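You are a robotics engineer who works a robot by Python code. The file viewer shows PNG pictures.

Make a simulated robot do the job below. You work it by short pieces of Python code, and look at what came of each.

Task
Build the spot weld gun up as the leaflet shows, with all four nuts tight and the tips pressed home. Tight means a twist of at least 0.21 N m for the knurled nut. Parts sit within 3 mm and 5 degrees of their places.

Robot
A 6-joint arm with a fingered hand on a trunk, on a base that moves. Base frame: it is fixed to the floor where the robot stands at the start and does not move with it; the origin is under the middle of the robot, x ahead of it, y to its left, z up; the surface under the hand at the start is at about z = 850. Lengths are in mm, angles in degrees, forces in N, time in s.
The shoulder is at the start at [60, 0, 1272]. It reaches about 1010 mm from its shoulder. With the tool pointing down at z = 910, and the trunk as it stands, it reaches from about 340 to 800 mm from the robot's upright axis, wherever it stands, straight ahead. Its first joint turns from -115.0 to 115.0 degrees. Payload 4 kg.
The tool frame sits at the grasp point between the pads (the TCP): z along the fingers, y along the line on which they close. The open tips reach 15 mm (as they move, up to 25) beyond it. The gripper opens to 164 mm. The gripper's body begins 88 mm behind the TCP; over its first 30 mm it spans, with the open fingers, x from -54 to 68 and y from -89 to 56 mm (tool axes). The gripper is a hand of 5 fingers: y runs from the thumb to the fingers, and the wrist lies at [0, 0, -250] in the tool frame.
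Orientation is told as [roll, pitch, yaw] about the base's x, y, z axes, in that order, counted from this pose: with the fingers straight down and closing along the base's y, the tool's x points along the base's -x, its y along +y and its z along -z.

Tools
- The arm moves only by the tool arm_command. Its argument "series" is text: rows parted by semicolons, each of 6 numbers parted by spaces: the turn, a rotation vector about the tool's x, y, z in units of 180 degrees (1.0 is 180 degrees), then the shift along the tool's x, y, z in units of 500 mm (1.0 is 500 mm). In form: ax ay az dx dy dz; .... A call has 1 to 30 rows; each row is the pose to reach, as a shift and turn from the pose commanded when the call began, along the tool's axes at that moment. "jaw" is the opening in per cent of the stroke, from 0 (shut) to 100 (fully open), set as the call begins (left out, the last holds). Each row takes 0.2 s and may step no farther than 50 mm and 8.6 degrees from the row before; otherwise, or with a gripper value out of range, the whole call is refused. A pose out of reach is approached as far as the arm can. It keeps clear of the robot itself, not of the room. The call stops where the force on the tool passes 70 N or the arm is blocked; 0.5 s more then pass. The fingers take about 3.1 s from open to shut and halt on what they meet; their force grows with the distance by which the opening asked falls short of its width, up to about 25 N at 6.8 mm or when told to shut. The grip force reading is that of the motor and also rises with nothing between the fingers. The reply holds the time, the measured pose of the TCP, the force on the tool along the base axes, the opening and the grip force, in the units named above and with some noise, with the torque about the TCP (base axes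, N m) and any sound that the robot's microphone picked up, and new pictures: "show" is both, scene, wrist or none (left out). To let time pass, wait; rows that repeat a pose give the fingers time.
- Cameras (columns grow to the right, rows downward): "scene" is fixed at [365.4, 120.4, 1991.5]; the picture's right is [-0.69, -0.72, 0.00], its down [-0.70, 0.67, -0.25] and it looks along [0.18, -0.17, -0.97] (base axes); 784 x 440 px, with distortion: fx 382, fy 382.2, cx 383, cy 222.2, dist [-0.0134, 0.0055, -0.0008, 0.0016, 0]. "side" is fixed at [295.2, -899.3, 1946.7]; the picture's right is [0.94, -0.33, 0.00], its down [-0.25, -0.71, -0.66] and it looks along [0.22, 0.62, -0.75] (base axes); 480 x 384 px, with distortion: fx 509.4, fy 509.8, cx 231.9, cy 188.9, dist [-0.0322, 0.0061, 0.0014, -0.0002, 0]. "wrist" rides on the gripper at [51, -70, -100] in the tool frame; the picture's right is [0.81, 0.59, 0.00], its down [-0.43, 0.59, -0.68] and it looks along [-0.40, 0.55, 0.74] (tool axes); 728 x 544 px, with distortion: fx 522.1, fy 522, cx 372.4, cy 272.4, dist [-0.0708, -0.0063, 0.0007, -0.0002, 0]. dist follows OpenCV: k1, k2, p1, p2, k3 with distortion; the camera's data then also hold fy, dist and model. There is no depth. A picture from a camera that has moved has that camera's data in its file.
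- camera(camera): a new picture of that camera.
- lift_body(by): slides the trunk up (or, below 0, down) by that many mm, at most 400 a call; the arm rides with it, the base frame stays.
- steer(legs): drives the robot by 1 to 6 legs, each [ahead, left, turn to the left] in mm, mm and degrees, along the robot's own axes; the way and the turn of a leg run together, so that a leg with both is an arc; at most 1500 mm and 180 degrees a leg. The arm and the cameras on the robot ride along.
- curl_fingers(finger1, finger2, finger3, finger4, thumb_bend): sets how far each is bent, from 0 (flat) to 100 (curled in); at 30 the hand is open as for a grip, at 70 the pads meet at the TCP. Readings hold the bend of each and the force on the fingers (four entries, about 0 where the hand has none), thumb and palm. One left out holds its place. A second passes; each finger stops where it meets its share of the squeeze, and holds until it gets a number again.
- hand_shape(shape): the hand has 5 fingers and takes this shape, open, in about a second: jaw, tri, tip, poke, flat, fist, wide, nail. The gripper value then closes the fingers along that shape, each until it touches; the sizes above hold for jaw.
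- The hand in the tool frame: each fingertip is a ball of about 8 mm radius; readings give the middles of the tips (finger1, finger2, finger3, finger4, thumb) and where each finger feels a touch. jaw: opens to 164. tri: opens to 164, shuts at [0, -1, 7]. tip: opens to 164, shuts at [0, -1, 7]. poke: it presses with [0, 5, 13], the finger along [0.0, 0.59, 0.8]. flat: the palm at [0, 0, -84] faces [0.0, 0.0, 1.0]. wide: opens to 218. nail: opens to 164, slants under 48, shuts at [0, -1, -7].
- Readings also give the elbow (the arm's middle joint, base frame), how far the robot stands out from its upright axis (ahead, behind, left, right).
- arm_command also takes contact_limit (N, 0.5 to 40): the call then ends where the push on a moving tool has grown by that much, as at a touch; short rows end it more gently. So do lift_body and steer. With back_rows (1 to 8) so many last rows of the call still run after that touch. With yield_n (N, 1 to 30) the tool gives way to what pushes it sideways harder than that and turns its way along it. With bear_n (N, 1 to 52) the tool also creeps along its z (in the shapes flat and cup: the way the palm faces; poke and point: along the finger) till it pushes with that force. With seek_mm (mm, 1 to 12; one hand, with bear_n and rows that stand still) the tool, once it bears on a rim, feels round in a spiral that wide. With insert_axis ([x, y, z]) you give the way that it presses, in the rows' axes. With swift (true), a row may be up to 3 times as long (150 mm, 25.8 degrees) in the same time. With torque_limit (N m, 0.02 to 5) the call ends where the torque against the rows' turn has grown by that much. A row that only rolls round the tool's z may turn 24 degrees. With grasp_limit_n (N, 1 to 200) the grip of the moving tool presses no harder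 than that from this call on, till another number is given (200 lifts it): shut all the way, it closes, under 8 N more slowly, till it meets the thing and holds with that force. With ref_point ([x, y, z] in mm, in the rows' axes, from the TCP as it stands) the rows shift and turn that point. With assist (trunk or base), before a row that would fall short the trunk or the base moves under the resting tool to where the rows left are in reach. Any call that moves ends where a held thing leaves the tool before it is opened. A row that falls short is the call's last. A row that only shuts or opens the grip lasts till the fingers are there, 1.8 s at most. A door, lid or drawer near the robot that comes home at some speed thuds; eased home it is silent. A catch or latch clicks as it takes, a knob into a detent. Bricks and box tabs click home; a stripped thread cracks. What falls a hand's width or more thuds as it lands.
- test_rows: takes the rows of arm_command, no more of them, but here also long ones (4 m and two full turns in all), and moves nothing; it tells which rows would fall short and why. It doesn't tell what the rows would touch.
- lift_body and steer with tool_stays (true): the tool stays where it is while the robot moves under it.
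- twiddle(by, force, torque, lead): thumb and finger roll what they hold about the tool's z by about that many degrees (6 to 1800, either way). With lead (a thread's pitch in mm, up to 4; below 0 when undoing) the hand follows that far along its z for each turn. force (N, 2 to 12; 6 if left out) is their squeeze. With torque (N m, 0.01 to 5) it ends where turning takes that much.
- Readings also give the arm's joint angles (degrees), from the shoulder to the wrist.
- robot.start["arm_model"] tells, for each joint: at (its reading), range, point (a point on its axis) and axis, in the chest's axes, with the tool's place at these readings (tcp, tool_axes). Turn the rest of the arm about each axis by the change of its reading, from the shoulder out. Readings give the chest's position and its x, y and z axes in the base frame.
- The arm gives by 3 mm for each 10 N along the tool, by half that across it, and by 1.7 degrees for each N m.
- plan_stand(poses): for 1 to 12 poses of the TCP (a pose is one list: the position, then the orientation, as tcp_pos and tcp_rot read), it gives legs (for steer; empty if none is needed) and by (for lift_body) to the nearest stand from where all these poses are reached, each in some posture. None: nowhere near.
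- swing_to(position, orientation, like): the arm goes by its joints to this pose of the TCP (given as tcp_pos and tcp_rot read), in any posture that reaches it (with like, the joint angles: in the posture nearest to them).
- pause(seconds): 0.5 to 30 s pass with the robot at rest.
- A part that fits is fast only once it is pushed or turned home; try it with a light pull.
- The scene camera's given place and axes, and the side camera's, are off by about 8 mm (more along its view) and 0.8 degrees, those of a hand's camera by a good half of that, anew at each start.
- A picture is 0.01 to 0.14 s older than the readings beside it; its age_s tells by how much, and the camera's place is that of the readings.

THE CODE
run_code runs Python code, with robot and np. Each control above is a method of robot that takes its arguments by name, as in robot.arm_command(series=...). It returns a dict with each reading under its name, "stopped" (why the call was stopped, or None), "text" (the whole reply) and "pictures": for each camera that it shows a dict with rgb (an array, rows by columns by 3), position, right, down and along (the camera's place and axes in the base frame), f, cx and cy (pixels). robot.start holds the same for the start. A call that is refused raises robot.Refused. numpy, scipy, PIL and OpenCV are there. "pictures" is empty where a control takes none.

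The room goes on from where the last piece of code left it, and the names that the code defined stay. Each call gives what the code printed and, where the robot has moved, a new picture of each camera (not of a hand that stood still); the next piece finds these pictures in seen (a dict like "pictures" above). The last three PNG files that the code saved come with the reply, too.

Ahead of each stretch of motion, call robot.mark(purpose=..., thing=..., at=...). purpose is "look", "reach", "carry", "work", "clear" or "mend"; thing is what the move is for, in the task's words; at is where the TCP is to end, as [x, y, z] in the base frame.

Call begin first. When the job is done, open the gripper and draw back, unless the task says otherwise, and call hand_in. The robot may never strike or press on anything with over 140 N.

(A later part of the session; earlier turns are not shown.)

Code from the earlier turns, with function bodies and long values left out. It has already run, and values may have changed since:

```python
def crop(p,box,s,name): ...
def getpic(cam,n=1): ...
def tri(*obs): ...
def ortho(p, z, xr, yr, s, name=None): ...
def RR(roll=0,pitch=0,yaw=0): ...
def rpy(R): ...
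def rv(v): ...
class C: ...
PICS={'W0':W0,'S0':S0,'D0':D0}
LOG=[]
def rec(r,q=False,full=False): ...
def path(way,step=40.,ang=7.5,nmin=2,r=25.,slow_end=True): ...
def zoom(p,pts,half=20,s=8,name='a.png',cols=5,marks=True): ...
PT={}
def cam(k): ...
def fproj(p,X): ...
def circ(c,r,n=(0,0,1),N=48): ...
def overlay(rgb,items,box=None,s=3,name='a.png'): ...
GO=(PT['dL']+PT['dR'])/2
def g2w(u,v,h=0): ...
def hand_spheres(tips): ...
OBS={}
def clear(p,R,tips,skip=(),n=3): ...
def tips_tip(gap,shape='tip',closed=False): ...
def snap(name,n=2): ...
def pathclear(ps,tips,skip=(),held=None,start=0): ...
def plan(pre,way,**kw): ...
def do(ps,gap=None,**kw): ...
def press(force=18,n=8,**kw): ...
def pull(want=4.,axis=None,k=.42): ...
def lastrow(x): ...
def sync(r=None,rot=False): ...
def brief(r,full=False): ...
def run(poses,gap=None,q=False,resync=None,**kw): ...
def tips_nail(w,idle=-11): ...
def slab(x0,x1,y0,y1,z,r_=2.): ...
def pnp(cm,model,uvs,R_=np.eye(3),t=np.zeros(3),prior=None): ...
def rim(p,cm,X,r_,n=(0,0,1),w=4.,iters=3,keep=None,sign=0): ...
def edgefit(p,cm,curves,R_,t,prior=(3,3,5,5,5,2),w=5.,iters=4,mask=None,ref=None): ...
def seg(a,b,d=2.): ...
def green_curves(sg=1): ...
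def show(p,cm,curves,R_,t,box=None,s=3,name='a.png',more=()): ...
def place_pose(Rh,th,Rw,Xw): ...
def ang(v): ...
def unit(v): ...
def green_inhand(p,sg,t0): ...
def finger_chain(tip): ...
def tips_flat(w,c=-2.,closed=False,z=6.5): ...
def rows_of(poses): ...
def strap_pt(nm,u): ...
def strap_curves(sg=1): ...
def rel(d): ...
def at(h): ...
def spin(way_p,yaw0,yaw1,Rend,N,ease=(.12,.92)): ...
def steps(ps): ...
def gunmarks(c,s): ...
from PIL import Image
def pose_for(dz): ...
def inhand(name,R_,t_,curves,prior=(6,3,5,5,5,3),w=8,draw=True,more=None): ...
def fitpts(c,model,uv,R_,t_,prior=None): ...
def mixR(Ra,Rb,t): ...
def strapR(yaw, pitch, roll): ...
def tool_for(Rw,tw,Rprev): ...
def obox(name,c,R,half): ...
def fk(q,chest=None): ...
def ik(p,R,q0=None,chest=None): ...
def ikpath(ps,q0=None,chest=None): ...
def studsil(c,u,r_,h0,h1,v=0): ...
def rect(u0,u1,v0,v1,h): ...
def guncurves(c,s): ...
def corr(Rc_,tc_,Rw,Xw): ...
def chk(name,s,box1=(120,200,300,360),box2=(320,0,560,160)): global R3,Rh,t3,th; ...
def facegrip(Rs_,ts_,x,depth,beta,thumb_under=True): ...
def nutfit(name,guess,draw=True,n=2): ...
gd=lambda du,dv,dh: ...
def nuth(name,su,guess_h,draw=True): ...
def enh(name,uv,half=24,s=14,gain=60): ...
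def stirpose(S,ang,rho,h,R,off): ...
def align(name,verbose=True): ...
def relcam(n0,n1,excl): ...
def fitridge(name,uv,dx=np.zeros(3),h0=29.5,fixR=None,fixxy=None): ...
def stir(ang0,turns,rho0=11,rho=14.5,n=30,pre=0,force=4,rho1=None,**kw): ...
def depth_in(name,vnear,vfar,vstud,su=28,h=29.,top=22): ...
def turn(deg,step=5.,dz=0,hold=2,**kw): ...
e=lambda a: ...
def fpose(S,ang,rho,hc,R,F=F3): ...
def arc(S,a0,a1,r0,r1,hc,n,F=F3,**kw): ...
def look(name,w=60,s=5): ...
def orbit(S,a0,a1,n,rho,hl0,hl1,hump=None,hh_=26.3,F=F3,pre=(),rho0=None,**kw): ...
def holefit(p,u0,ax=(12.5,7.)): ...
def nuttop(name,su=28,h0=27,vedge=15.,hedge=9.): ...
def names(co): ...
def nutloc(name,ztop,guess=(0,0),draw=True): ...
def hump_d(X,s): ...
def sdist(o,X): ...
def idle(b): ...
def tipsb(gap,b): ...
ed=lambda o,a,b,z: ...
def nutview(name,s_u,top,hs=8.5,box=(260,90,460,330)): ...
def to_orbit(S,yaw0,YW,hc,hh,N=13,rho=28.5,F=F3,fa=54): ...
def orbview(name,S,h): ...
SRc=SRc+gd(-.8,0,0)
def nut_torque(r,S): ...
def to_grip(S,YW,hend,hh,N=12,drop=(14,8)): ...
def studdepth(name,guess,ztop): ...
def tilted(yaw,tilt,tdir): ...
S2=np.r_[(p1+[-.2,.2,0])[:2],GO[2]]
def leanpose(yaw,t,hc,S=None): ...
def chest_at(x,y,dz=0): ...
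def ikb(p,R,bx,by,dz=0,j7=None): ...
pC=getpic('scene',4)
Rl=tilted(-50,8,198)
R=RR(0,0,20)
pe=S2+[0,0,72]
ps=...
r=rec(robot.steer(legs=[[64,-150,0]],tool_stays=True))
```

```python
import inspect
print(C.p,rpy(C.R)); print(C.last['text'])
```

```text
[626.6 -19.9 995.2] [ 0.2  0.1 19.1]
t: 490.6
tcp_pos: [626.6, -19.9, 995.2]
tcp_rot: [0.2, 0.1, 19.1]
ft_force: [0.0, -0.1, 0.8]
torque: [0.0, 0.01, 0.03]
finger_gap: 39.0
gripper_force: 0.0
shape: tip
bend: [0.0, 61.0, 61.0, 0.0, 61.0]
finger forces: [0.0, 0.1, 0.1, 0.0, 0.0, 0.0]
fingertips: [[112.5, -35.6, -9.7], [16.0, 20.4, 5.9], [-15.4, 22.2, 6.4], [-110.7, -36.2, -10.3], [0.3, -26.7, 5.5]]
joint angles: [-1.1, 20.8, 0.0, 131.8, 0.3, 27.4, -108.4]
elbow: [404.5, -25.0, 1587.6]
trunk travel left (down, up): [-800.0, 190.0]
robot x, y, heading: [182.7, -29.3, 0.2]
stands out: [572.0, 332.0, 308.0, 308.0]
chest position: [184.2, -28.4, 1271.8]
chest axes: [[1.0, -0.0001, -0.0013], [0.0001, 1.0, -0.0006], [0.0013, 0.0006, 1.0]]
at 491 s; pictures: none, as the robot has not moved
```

```python
print(OBS)
print(SRc if 'SRc' in globals() else None, S2 if 'S2' in globals() else None, g2w(-27.5,.5,27))
for yaw in range(85,20,-5):
    R=RR(0,0,yaw); p=g2w(-27.5,.5,27)
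    print(yaw,clear(p,R,tips_tip(24,closed=True),skip=('nutR',),n=4))
```

```text
{'table': ('b', array([720.,  30.]), np.float64(17.241337104157854), 330, 620, 800, 850.2), 'gun': ('b', array([613.51,   3.65]), np.float64(17.241337104157854), 60, 180, 850.2, np.float64(923.69978026747)), 'gunplate': ('b', array([617.39,   4.15]), np.float64(17.391242755664308), 69, 206, 852.0, 859.0), 'cylinder': ('b', array([694.69,  28.36]), np.float64(17.203882023695428), 25, 102, 852, np.float64(915.4842075898828)), 'studL': ('c', array([573.5 , 148.33]), 4, np.float64(923.7456035684584), np.float64(967.7456035684584)), 'studR': ('c', array([ 662.53, -138.15]), 4, np.float64(923.7456035684584), np.float64(967.7456035684584)), 'tray': ('b', array([ 729.58, -316.8 ]), np.float64(17.273735173032172), 45, 75, 850.2, 871.5), 'shS': ('c', array([ 738.64, -261.37]), 8, 869, np.float64(894.8787294380802)), 'shL': ('c', array([ 753.5 , -309.29]), 8, 869, np.float64(906.7526392900858)), 'armB': ('b', array([ 539.4 , -245.47]), 30, 16, 16, 852.0, np.float64(964.7180070103477)), 'leaflet': ('o', array([ 950.41, -175.87,  985.91]), array([[ 0.07,  0.5 , -0.87],
       [-1.  ,  0.03, -0.06],
       [-0.  ,  0.87,  0.5 ]]), array([211., 151.,   3.])), 'dowR': ('c', array([ 652.26, -105.09]), 6, np.float64(923.7456035684584), np.float64(948.4842075898828)), 'dowL': ('c', array([583.77, 115.27]), 6, np.float64(923.7456035684584), np.float64(948.4842075898828)), 'padL': ('b', array([609.71,  31.83]), np.float64(17.264645025734392), 16, 16, np.float64(923.7456035684584), np.float64(928.7456035684584)), 'padR': ('b', array([626.33, -21.65]), np.float64(17.264645025734392), 16, 16, np.float64(923.7456035684584), np.float64(928.7456035684584)), 'fitL': ('c', array([547.71,  72.65]), 9, np.float64(923.5845732064786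), np.float64(938.5845732064786)), 'fitL2': ('c', array([547.71,  72.65]), 5.5, np.float64(923.5845732064786), np.float64(952.5845732064786)), 'shS2': ('c', array([ 738.64, -261.37]), 5, 869, np.float64(906.8787294380802)), 'shL2': ('c', array([ 753.5 , -309.29]), 5, 869, np.float64(918.7526392900858)), 'fitR': ('c', array([598.11, -90.25]), 9, np.float64(923.5771918652052), np.float64(938.5771918652052)), 'fitR2': ('c', array([598.11, -90.25]), 5.5, np.float64(923.5771918652052), np.float64(952.5771918652052)), 'greenR': ('b', array([ 652.82, -107.36]), np.float64(17.223585944756696), 19, 50, np.float64(923.5925155588311), np.float64(927.5925155588311)), 'armRfoot': ('b', array([925.53, 218.02]), np.float64(109.4913359950922), 49, 16, 850.5, 858.5), 'armR': ('b', array([936.88, 185.97]), np.float64(109.4913359950922), 15, 15, 850.5, 966), 'n1': ('c', array([831.5, 354. ]), 14.3, 850.5, 865.0), 'wash': ('c', array([872.81, 124.62]), 11, 850.5, 862.5), 'wash2': ('c', array([439.17, 468.94]), 11, 850.5, 862.5), 'tipF': ('c', array([470.94, 103.42]), 8.5, 850.5, np.float64(869.9018500675492)), 'tipP': ('c', array([580.95, 364.55]), 8.5, 850.5, np.float64(869.9968375554622)), 'greenL': ('b', array([582.94, 118.06]), np.float64(17.223585944756696), 19, 50, np.float64(923.5925155588311), np.float64(927.5925155588311)), 'rail1': ('b', array([492.39, 355.27]), np.float64(107.45869809386764), 131, 5, 850.5, 862.5), 'rail2': ('b', array([424.83, 334.69]), np.float64(107.547958745849), 131, 5, 850.5, 862.5), 'strapL': ('b', array([591.33,  91.59]), np.float64(17.203882023695428), 15, 77.8, np.float64(927.4842075898828), np.float64(932.0842075898828)), 'humpL': ('h', 1), 'strapR': ('b', array([644.74, -80.92]), np.float64(17.203882023695428), 15, 77.8, np.float64(927.4842075898828),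 np.float64(932.0842075898828)), 'humpR': ('h', -1), 'n3': ('c', array([538.97, 419.45]), 14.3, 850.5, 865.0), 'nutL': ('c', array([610.08,  32.85]), 14.3, np.float64(932.4842075898828), np.float64(947.8842075898827)), 'nutR': ('c', array([626.65, -21.5 ]), 14.3, np.float64(932.4842075898828), np.float64(947.8842075898827))}
[626.65 -21.5  923.48] [626.67 -20.3  923.48] [626.65 -20.79 950.48]
85 [(-8.9, 'dowR', 'f1.2'), (3.2, 'strapR', 'f1.2'), (5.5, 'humpR', 'f5.2'), (6.8, 'padR', 'f3.2')]
80 [(-1.2, 'dowR', 'f1.2'), (3.2, 'strapR', 'f1.2'), (4.0, 'humpR', 'f5.2'), (6.9, 'padR', 'f5.2')]
75 [(2.6, 'humpR', 'f5.2'), (3.6, 'strapR', 'f5.2'), (6.2, 'dowR', 'f1.2'), (6.8, 'padR', 'f5.2')]
70 [(1.4, 'humpR', 'f5.2'), (3.5, 'strapR', 'f5.2'), (5.7, 'nutL', 'f3.2'), (6.7, 'padR', 'f5.2')]
65 [(0.2, 'humpR', 'f5.2'), (3.4, 'strapR', 'f5.2'), (4.5, 'nutL', 'f3.2'), (6.7, 'padR', 'f5.2')]
60 [(-0.7, 'humpR', 'f5.2'), (2.9, 'fitR2', 'f1.2'), (3.4, 'strapR', 'f5.2'), (3.7, 'nutL', 'f3.2')]
55 [(-1.8, 'fitR2', 'f1.2'), (-1.5, 'humpR', 'f5.2'), (1.1, 'fitR', 'f1.2'), (3.4, 'nutL', 'f3.2')]
50 [(-3.9, 'fitR2', 'f1.2'), (-2.1, 'humpR', 'f5.2'), (-0.4, 'fitR', 'f1.2'), (3.4, 'nutL', 'f3.2')]
45 [(-2.7, 'humpR', 'f5.2'), (-2.3, 'fitR2', 'f1.2'), (0.7, 'fitR', 'f1.2'), (3.4, 'strapR', 'f5.2')]
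40 [(-3.2, 'humpR', 'f5.2'), (2.1, 'fitR2', 'f1.2'), (3.4, 'strapR', 'f5.2'), (4.2, 'fitR', 'f1.2')]
35 [(-3.5, 'humpR', 'f5.2'), (3.4, 'strapR', 'f5.2'), (6.0, 'nutL', 'f3.2'), (6.7, 'padR', 'f2.2')]
30 [(-3.8, 'humpR', 'f5.2'), (3.4, 'strapR', 'f2.2'), (6.7, 'padR', 'f2.2'), (7.7, 'nutL', 'f3.2')]
25 [(-3.9, 'humpR', 'f5.2'), (3.4, 'strapR', 'f2.2'), (6.7, 'padR', 'f2.2'), (9.6, 'nutL', 'f3.2')]
at 491 s; pictures: none, as the robot has not moved
```

```python
robot.mark(purpose="reach",thing="right knurled nut",at=list(g2w(-27.5,.5,27).round()))
R=RR(0,0,76.5); p=g2w(-27.5,.5,47)
ps=path([(p+[0,0,6],RR(0,0,70)),(p,R)],step=12,ang=8)
print(len(ps),pathclear(ps,tips_tip(39)),ikpath(ps)[-1].round())
r=do(ps,gap=35)
X=nutloc('tR0',r['tcp_pos'][2]-GO[2]-24.4)
```

```text
9 [(12.2, 'nutR', 'f2.2', 8), (16.0, 'nutL', 'f3.2', 8)] [  -1.   25.    0.  131.   -0.   24. -165.    0.]
t=492.9 pos [626.9, -20.3, 971.2] rot [0.0, 0.2, 76.6] F [0.3, 0.5, -0.7] T [0.01, -0.03, 0.03] gap 34.9 gf 0.0 ff [0.1, 0.0, 0.0, 0.0, 0.0, 0.0]
    miss [0.3 0.5 0.7] [-0.2  0.   0.1]
hole [354.6 187.3] [16.  13.6] tool [ 0.41 -0.8  23.32]
at 493 s; pictures: scene, wrist, side, a.png
```

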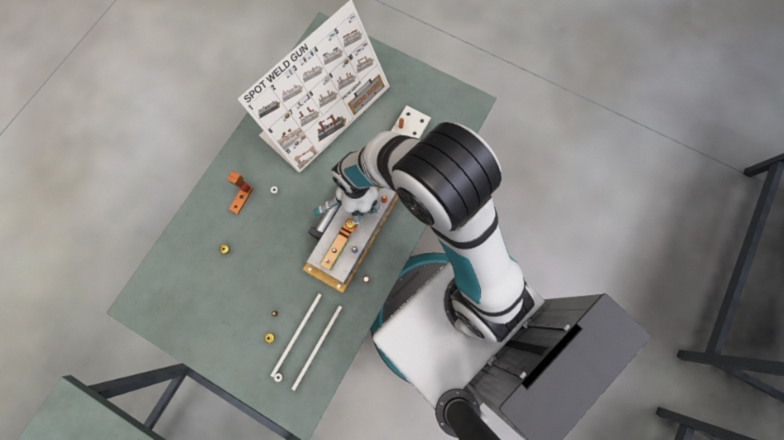

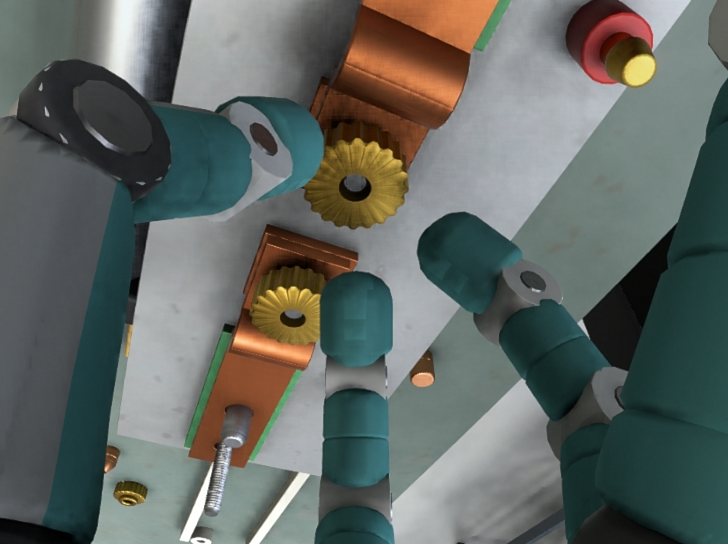

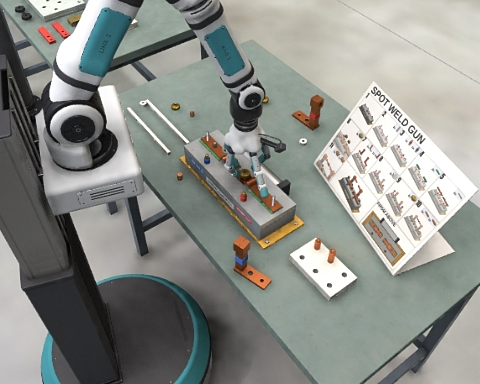

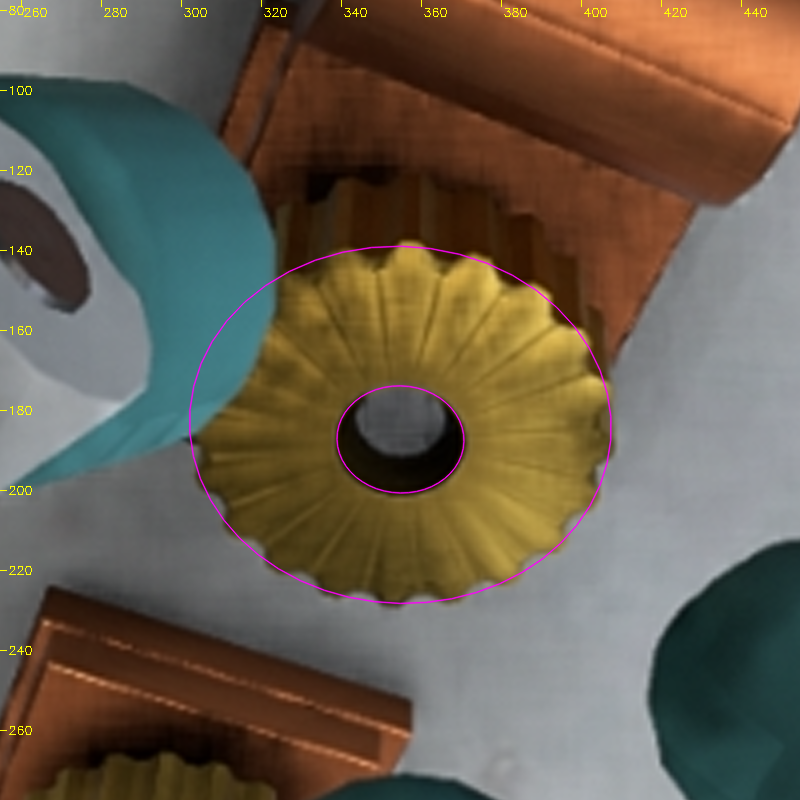

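```python
d=C.R@np.array([X[0],X[1]+.3,0]); p=C.p+d*.7; p[2]=GO[2]+27.3
r=run([((C.p*.45+p*.55),C.R),(C.p*.1+p*.9,C.R),(p,C.R)],resync=False)
r=run([(C.p,C.R)]*3,gap=0,grasp_limit_n=25,resync=False)
print(r['text'])
```

```text
t=493.8 pos [626.9, -21.1, 952.5] rot [0.0, 0.2, 76.6] F [1.0, 0.1, -0.5] T [0.03, 0.01, 0.0] gap 34.9 gf 0.1 ff [0.0, 0.1, 0.0, 0.0, 0.1, 0.0]
    miss [-0.1 -0.2  1.7] [-0.2  0.   0.1]
t=496.1 pos [627.3, -21.6, 951.1] rot [0.0, 0.2, 76.6] F [1.1, 1.5, 0.7] T [0.0, 0.0, 0.03] gap 23.3 gf 25.4 ff [0.0, 13.3, 13.5, 0.1, 21.8, 0.0]
    mean force : [0.3, 0.17, 0.01]
    touch : [None, [7.0, 10.6, 6.5], [-7.5, 11.6, 6.2], None, [0.5, -13.6, 6.1]]
    miss [ 0.3 -0.7  0.3] [-0.2  0.   0.1]
t: 496.1
tcp_pos: [627.3, -21.6, 951.1]
tcp_rot: [0.0, 0.2, 76.6]
ft_force: [1.1, 1.5, 0.7]
mean force: [0.3, 0.17, 0.01]
torque: [0.0, 0.0, 0.03]
finger_gap: 23.3
gripper_force: 25.4
shape: tip
bend: [23.0, 65.0, 65.0, 17.0, 64.0]
finger forces: [0.0, 13.3, 13.5, 0.1, 21.8, 0.0]
fingertips: [[94.5, -30.4, 2.7], [10.7, 15.0, 5.6], [-10.5, 15.1, 5.8], [-100.0, -31.8, -0.7], [-0.8, -17.3, 5.9]]
touch: [-, [7.0, 10.6, 6.5], [-7.5, 11.6, 6.2], -, [0.5, -13.6, 6.1]]
joint angles: [-1.0, 28.0, 0.0, 130.8, -0.2, 21.1, -165.3]
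elbow: [444.4, -25.2, 1565.1]
joints allow a turn about the tool's z of: [340.0, 0.0]
trunk travel left (down, up): [-800.0, 190.0]
robot x, y, heading: [182.7, -29.1, 0.2]
stands out: [526.0, 332.0, 308.0, 308.0]
chest position: [184.3, -27.2, 1271.9]
chest axes: [[1.0, 0.0, -0.0016], [0.0, 1.0, -0.001], [0.0016, 0.001, 1.0]]
at 496 s; pictures: scene, wrist, side
```

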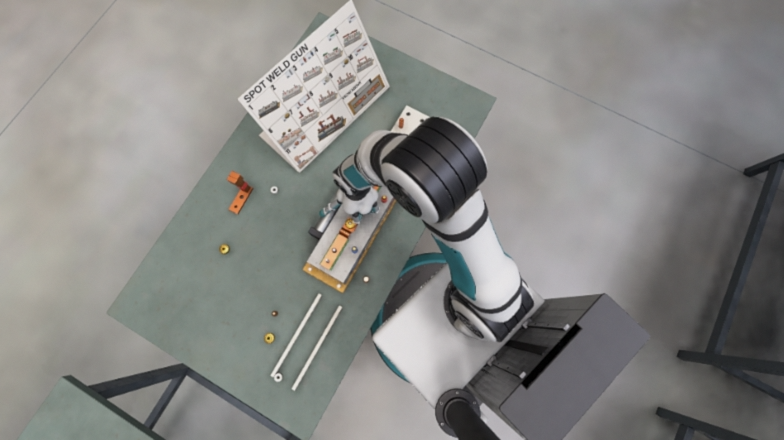

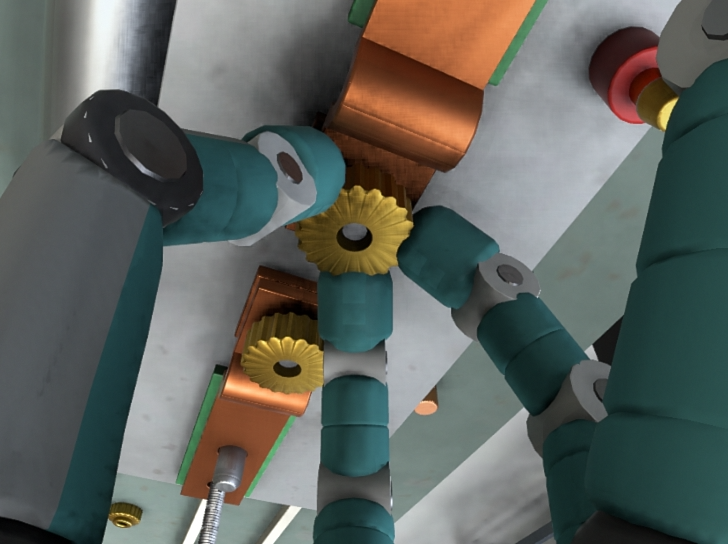

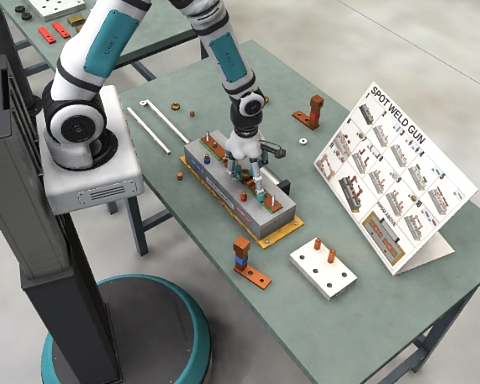

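```python
robot.mark(purpose="work",thing="right knurled nut",at=list(C.p.round()))
r=turn(27,step=3,hold=0,torque_limit=.29)
print(r['text'])
```

```text
t=499.3 pos [627.8, -21.5, 951.1] rot [-0.1, 0.0, 53.4] F [-0.3, 0.0, 0.2] T [-0.01, -0.01, 0.28] gap 23.3 gf 25.1 ff [0.1, 17.3, 13.2, 0.0, 26.9, 0.0]
   STOPPED: stopped in row 9: the torque grew by the amount asked; the commanded pose is now the measured one
    touch : [None, [8.8, 11.4, 6.0], [-6.4, 12.3, 5.8], None, [0.7, -12.6, 5.8]]
    miss [ 0.8 -0.6  0.3] [-0.1 -0.1  3.9]
t: 499.3
tcp_pos: [627.8, -21.5, 951.1]
tcp_rot: [-0.1, 0.0, 53.4]
ft_force: [-0.3, 0.0, 0.2]
torque: [-0.01, -0.01, 0.28]
finger_gap: 23.3
gripper_force: 25.1
shape: tip
bend: [27.0, 65.0, 66.0, 17.0, 65.0]
finger forces: [0.1, 17.3, 13.2, 0.0, 26.9, 0.0]
fingertips: [[88.7, -29.2, 5.2], [12.7, 13.4, 6.2], [-9.2, 16.2, 5.8], [-100.0, -31.8, -0.7], [-0.8, -17.3, 5.9]]
touch: [-, [8.8, 11.4, 6.0], [-6.4, 12.3, 5.8], -, [0.7, -12.6, 5.8]]
joint angles: [-1.0, 28.1, 0.0, 130.7, -0.1, 21.1, -142.2]
elbow: [444.4, -25.2, 1565.1]
joints allow a turn about the tool's z of: [310.0, -30.0]
trunk travel left (down, up): [-800.0, 190.0]
robot x, y, heading: [182.6, -29.2, 0.2]
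stands out: [544.0, 332.0, 308.0, 308.0]
chest position: [183.9, -27.4, 1272.0]
chest axes: [[1.0, -0.0002, -0.0013], [0.0002, 1.0, -0.0009], [0.0013, 0.0009, 1.0]]
stopped in row 9: the torque grew by the amount asked; the commanded pose is now the measured one
at 499 s; pictures: scene, wrist, side
```

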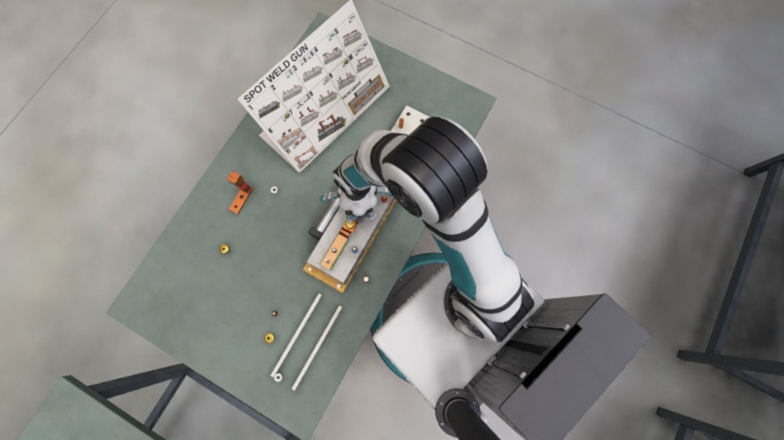

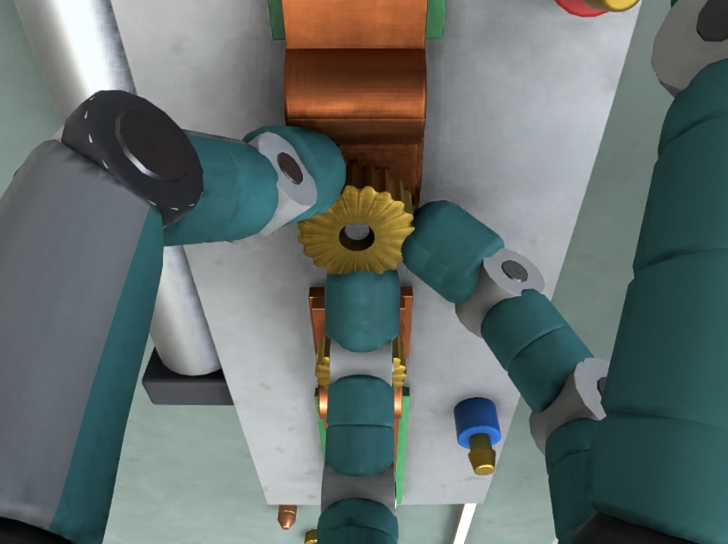

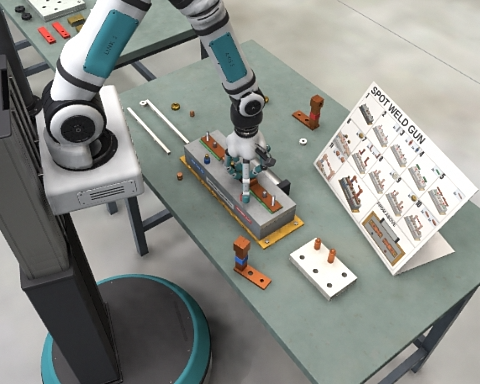

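```python
sync(rot=True)
for i in range(5):
    r=robot.camera(camera='side'); print({k:v for k,v in r.items() if k in('t','torque','ft_force')})
print([l['torque'] for l in LOG[-12:]])
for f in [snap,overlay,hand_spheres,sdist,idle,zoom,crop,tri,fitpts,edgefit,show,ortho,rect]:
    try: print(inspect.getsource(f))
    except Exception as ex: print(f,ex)
print(PT)
```

```text
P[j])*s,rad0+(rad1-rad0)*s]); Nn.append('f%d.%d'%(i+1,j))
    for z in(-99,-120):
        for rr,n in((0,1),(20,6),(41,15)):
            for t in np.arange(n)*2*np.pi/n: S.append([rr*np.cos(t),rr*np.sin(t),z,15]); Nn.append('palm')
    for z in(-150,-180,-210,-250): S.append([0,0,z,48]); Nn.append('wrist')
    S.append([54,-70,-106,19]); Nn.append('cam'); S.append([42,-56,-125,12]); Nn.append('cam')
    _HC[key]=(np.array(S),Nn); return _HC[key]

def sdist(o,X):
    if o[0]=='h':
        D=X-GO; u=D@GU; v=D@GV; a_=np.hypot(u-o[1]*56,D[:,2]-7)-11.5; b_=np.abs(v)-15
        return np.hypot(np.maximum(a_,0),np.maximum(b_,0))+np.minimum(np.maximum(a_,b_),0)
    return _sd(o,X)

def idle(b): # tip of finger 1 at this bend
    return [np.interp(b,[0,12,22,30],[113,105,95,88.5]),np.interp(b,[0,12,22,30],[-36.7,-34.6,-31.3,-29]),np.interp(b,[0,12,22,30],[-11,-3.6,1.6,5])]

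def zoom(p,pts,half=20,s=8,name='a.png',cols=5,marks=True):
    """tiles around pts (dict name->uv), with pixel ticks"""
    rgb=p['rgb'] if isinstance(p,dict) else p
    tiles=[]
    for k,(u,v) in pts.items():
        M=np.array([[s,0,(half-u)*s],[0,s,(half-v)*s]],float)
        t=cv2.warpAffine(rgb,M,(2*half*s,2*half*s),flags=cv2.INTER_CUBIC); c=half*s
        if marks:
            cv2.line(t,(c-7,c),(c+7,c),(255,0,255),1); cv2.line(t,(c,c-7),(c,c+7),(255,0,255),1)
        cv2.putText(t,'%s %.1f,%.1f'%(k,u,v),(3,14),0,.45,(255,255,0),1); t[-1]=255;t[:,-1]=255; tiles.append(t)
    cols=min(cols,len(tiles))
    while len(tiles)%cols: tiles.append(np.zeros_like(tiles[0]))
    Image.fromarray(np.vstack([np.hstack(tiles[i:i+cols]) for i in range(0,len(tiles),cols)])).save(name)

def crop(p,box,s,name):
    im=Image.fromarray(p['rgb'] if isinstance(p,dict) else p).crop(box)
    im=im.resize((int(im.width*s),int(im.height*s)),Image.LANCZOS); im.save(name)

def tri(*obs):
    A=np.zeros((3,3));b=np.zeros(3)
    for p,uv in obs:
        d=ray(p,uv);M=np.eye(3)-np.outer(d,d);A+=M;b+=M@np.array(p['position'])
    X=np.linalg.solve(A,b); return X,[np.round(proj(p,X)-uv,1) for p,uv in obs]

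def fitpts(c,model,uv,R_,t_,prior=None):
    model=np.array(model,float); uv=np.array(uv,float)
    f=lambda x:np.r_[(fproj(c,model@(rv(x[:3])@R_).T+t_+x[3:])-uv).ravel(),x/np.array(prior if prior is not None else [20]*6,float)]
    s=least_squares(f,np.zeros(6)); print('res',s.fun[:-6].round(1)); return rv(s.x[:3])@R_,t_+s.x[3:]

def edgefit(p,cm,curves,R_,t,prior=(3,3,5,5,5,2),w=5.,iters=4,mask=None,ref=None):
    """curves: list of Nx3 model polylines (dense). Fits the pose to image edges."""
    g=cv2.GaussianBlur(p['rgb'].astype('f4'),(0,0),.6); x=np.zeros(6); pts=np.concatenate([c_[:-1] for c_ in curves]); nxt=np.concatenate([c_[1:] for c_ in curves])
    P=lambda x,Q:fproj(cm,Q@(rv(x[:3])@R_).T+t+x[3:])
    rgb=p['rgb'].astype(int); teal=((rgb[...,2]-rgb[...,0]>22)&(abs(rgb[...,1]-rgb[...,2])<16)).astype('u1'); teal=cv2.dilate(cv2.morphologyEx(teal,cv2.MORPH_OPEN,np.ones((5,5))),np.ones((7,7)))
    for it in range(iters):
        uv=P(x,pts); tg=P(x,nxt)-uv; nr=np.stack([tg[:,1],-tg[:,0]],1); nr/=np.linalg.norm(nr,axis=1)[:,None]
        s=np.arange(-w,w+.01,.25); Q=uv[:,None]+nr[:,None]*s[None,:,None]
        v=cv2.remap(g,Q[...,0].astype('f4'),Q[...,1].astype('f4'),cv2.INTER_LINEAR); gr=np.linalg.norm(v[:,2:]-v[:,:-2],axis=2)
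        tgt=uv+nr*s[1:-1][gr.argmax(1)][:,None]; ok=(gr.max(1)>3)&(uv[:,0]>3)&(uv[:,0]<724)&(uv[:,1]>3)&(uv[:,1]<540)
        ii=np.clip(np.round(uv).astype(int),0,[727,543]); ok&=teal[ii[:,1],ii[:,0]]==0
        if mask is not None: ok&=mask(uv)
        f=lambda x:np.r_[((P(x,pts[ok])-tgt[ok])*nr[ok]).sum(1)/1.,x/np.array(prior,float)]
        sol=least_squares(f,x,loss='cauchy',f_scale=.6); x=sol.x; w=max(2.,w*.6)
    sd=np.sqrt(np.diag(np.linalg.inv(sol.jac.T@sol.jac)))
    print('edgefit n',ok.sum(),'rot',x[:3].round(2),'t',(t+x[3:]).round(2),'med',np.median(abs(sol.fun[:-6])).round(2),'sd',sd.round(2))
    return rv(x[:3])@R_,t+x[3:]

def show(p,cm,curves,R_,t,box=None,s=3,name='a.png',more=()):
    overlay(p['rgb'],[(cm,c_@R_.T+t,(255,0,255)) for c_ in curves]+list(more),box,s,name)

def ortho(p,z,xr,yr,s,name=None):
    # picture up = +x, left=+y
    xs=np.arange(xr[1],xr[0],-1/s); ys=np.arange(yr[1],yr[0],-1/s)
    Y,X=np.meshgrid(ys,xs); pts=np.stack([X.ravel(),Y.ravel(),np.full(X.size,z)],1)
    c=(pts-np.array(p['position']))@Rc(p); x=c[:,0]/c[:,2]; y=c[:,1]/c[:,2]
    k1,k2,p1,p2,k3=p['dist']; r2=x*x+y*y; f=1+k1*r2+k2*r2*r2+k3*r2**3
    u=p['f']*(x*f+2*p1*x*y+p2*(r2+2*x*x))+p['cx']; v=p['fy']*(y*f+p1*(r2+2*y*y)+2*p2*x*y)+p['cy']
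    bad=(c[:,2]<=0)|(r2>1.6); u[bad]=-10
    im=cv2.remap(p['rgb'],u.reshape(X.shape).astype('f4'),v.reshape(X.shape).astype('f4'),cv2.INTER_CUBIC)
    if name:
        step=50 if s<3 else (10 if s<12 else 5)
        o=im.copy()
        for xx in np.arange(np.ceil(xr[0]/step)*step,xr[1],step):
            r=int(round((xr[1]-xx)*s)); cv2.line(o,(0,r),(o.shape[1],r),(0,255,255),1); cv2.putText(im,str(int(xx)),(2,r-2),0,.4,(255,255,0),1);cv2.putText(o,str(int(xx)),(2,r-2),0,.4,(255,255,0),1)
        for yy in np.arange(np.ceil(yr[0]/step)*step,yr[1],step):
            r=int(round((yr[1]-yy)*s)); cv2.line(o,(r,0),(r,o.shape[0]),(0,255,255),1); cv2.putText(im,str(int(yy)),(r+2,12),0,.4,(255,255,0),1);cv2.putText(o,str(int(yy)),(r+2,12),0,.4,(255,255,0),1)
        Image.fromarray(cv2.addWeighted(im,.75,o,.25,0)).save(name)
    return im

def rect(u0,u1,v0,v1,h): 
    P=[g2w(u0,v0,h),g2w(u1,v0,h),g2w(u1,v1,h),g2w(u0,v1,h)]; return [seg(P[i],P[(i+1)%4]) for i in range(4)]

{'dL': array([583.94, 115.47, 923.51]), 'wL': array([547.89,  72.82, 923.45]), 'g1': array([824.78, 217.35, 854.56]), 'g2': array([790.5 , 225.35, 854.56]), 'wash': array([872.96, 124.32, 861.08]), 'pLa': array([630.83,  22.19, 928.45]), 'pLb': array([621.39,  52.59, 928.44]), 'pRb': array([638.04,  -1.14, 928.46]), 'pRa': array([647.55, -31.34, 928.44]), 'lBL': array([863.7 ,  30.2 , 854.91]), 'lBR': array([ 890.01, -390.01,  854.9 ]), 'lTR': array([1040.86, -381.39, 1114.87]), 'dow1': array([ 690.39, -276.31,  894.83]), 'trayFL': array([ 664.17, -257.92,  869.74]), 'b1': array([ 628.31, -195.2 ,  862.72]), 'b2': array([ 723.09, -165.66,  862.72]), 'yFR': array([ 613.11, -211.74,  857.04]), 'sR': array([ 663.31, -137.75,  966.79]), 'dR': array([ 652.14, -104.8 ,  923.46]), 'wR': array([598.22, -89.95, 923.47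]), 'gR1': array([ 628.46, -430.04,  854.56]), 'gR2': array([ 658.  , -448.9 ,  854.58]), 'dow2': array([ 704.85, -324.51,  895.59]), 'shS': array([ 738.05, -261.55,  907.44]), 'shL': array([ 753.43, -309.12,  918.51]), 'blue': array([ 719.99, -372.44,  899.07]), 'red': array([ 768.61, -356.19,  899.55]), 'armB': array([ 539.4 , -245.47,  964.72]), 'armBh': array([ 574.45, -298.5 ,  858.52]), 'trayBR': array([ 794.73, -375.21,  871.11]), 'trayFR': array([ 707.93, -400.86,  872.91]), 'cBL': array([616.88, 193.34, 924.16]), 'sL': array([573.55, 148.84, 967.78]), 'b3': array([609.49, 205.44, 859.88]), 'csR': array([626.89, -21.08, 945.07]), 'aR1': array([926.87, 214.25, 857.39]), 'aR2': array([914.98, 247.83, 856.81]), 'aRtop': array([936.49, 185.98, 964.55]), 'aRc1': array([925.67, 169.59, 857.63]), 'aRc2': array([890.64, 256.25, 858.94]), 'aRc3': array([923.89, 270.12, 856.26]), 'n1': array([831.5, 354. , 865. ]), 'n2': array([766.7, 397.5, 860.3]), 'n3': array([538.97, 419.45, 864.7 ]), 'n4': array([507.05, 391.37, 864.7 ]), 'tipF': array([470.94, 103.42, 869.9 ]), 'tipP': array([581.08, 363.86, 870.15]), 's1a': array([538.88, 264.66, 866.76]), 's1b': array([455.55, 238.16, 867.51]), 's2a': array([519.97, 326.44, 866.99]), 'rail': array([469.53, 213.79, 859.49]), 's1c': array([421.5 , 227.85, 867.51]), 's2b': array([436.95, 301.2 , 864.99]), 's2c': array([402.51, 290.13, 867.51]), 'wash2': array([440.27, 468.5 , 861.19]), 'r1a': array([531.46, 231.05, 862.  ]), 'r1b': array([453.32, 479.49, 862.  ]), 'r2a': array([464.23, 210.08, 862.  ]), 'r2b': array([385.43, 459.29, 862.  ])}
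at 499 s; pictures: none, as the robot has not moved
```

```python
def views(X,minpx=40):
    out=[]
    for k in PICS:
        try:
            c=cam(k)
        except Exception as ex: continue
        d=np.array(X)-np.array(c['position']); z=d@np.array(c['along'])
        if z<=0: continue
        if np.degrees(np.arccos(z/np.linalg.norm(d)))>42: continue
        uv=fproj(c,np.array(X,float))[0]; h,w=PICS[k]['rgb'].shape[:2]
        if minpx<uv[0]<w-minpx and minpx<uv[1]<h-minpx: out.append((round(np.linalg.norm(d)),k,uv.round().tolist()))
    return sorted(out)
print(views([936,186,930])); print(views([539,-245,930])); print(views([950,-175,985]))
```

```text
[(244, 'G17', [94.0, 445.0]), (450, 'P6', [666.0, 496.0]), (474, 'W1', [197.0, 480.0]), (475, 'W1b', [197.0, 480.0]), (1212, 'S0', [238.0, 181.0]), (1212, 'S1', [238.0, 181.0]), (1212, 'S3', [238.0, 181.0]), (1624, 'D0', [315.0, 107.0]), (1624, 'D1', [315.0, 107.0]), (1624, 'D2', [315.0, 107.0]), (1624, 'D3', [315.0, 107.0])]
[(1143, 'S0', [436.0, 178.0]), (1143, 'S1', [436.0, 178.0]), (1143, 'S3', [436.0, 178.0]), (1238, 'D0', [241.0, 250.0]), (1238, 'D1', [241.0, 250.0]), (1238, 'D2', [241.0, 250.0]), (1238, 'D3', [241.0, 250.0])]
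[(415, 'L1', [369.0, 225.0]), (1209, 'S0', [323.0, 92.0]), (1209, 'S1', [323.0, 92.0]), (1209, 'S3', [323.0, 92.0]), (1375, 'D0', [382.0, 174.0]), (1375, 'D1', [382.0, 174.0]), (1375, 'D2', [382.0, 174.0]), (1375, 'D3', [382.0, 174.0])]
at 499 s; pictures: none, as the robot has not moved
```

```python
crop(PICS['L1'],(100,60,660,440),3,'a.png')
Image.fromarray(np.hstack([PICS['G17']['rgb'],PICS['W1']['rgb']])).save('b.png')
pd=getpic('side',6); PICS['D4']=pd
crop(pd,(205,215,295,305),9,'c.png')
```

```text
at 499 s; pictures: a.png, b.png, c.png
```

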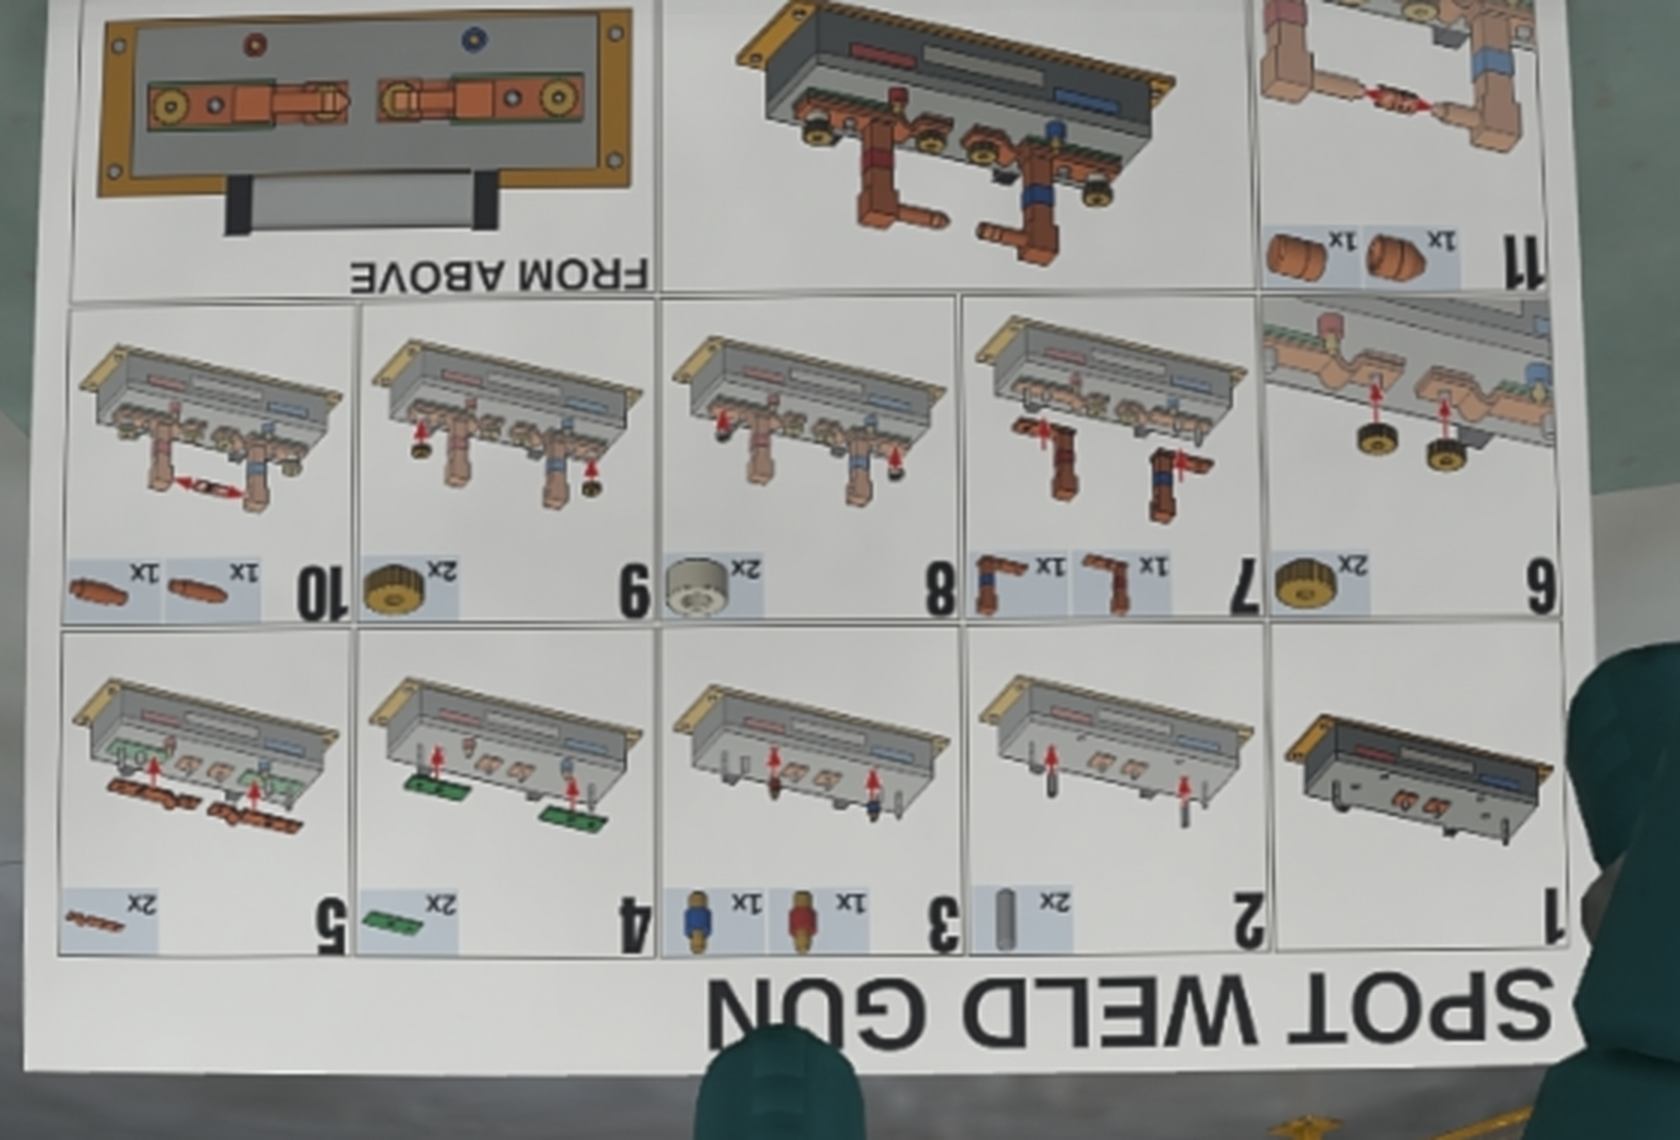

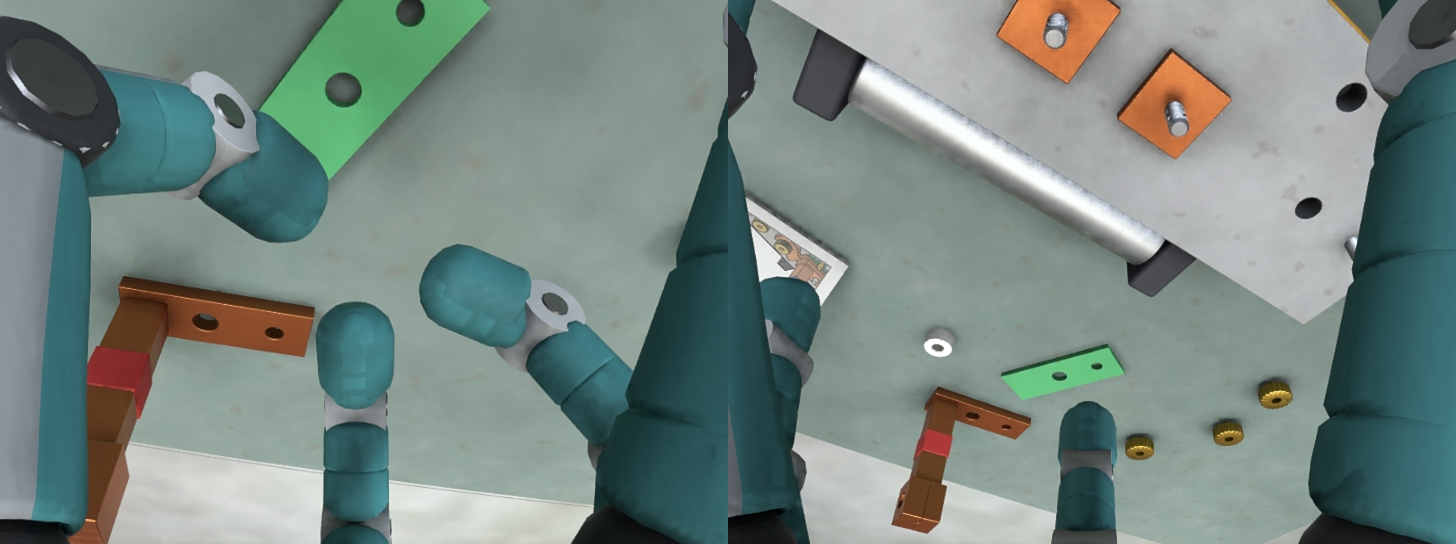

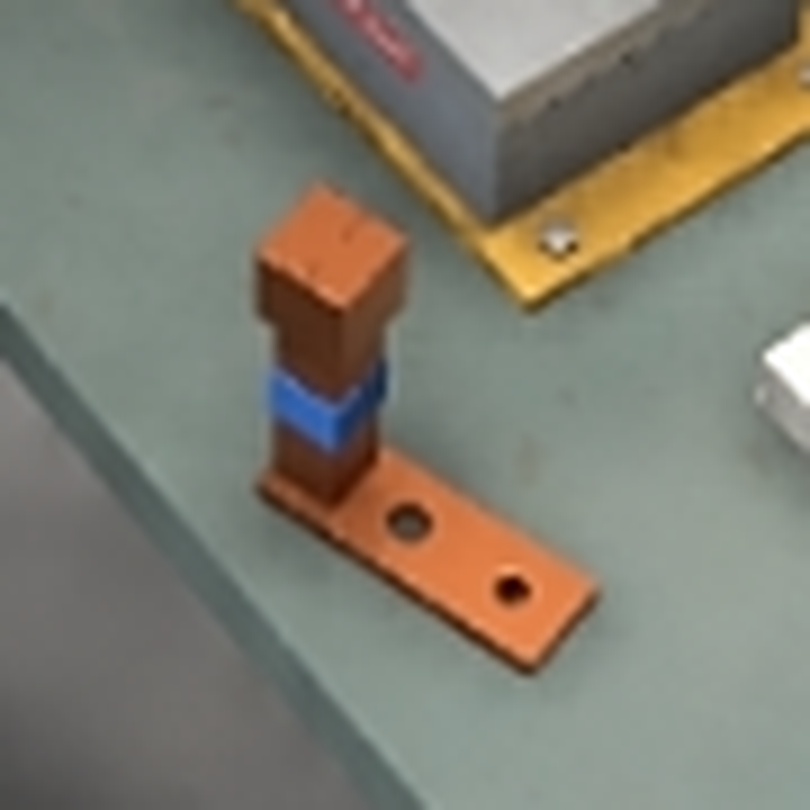

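```python
def boxc(a0,a1,b0,b1,z0,z1):
    P=lambda a,b,z:np.array([a,b,z],float); out=[]
    cs=[(a0,b0),(a1,b0),(a1,b1),(a0,b1)]
    for i in range(4):
        x,y=cs[i]; x2,y2=cs[(i+1)%4]
        out+=[seg(P(x,y,z0),P(x2,y2,z0)),seg(P(x,y,z1),P(x2,y2,z1)),seg(P(x,y,z0),P(x,y,z1))]
    return out
def armcurves(ft=8,H=114,hh=30,hw=14,ha0=-14,ha1=14,cw=11,f0=-13,f1=82,fw=16,zh=None):
    cv=boxc(f0,f1,-fw,fw,0,ft)+boxc(-cw,cw,-cw,cw,ft,H-hh)+boxc(ha0,ha1,-hw,hw,H-hh,H)+[circ(np.array([30,0,ft]),6.5),circ(np.array([65,0,ft]),4.7)]
    return cv
Rr=rv([0,0,109.5]); tr=np.array([936.8,185.9,850.3])
t1=overlay(PICS['G17']['rgb'],[(cam('G17'),c_@Rr.T+tr,(255,0,255)) for c_ in armcurves()],(60,250,340,544),3.5,None)
t2=overlay(PICS['W1']['rgb'],[(cam('W1'),c_@Rr.T+tr,(255,0,255)) for c_ in armcurves()],(150,380,314,544),6.27,None)
h=min(t1.shape[0],t2.shape[0]); Image.fromarray(np.hstack([t1[:h],t2[:h]])).save('a.png')
t1=overlay(PICS['G17']['rgb'],[],(60,250,340,544),3.5,None)
t2=overlay(PICS['W1']['rgb'],[],(150,380,314,544),6.27,None)
Image.fromarray(np.hstack([t1[:h],t2[:h]])).save('b.png')
```

```text
at 499 s; pictures: none, as the robot has not moved
```

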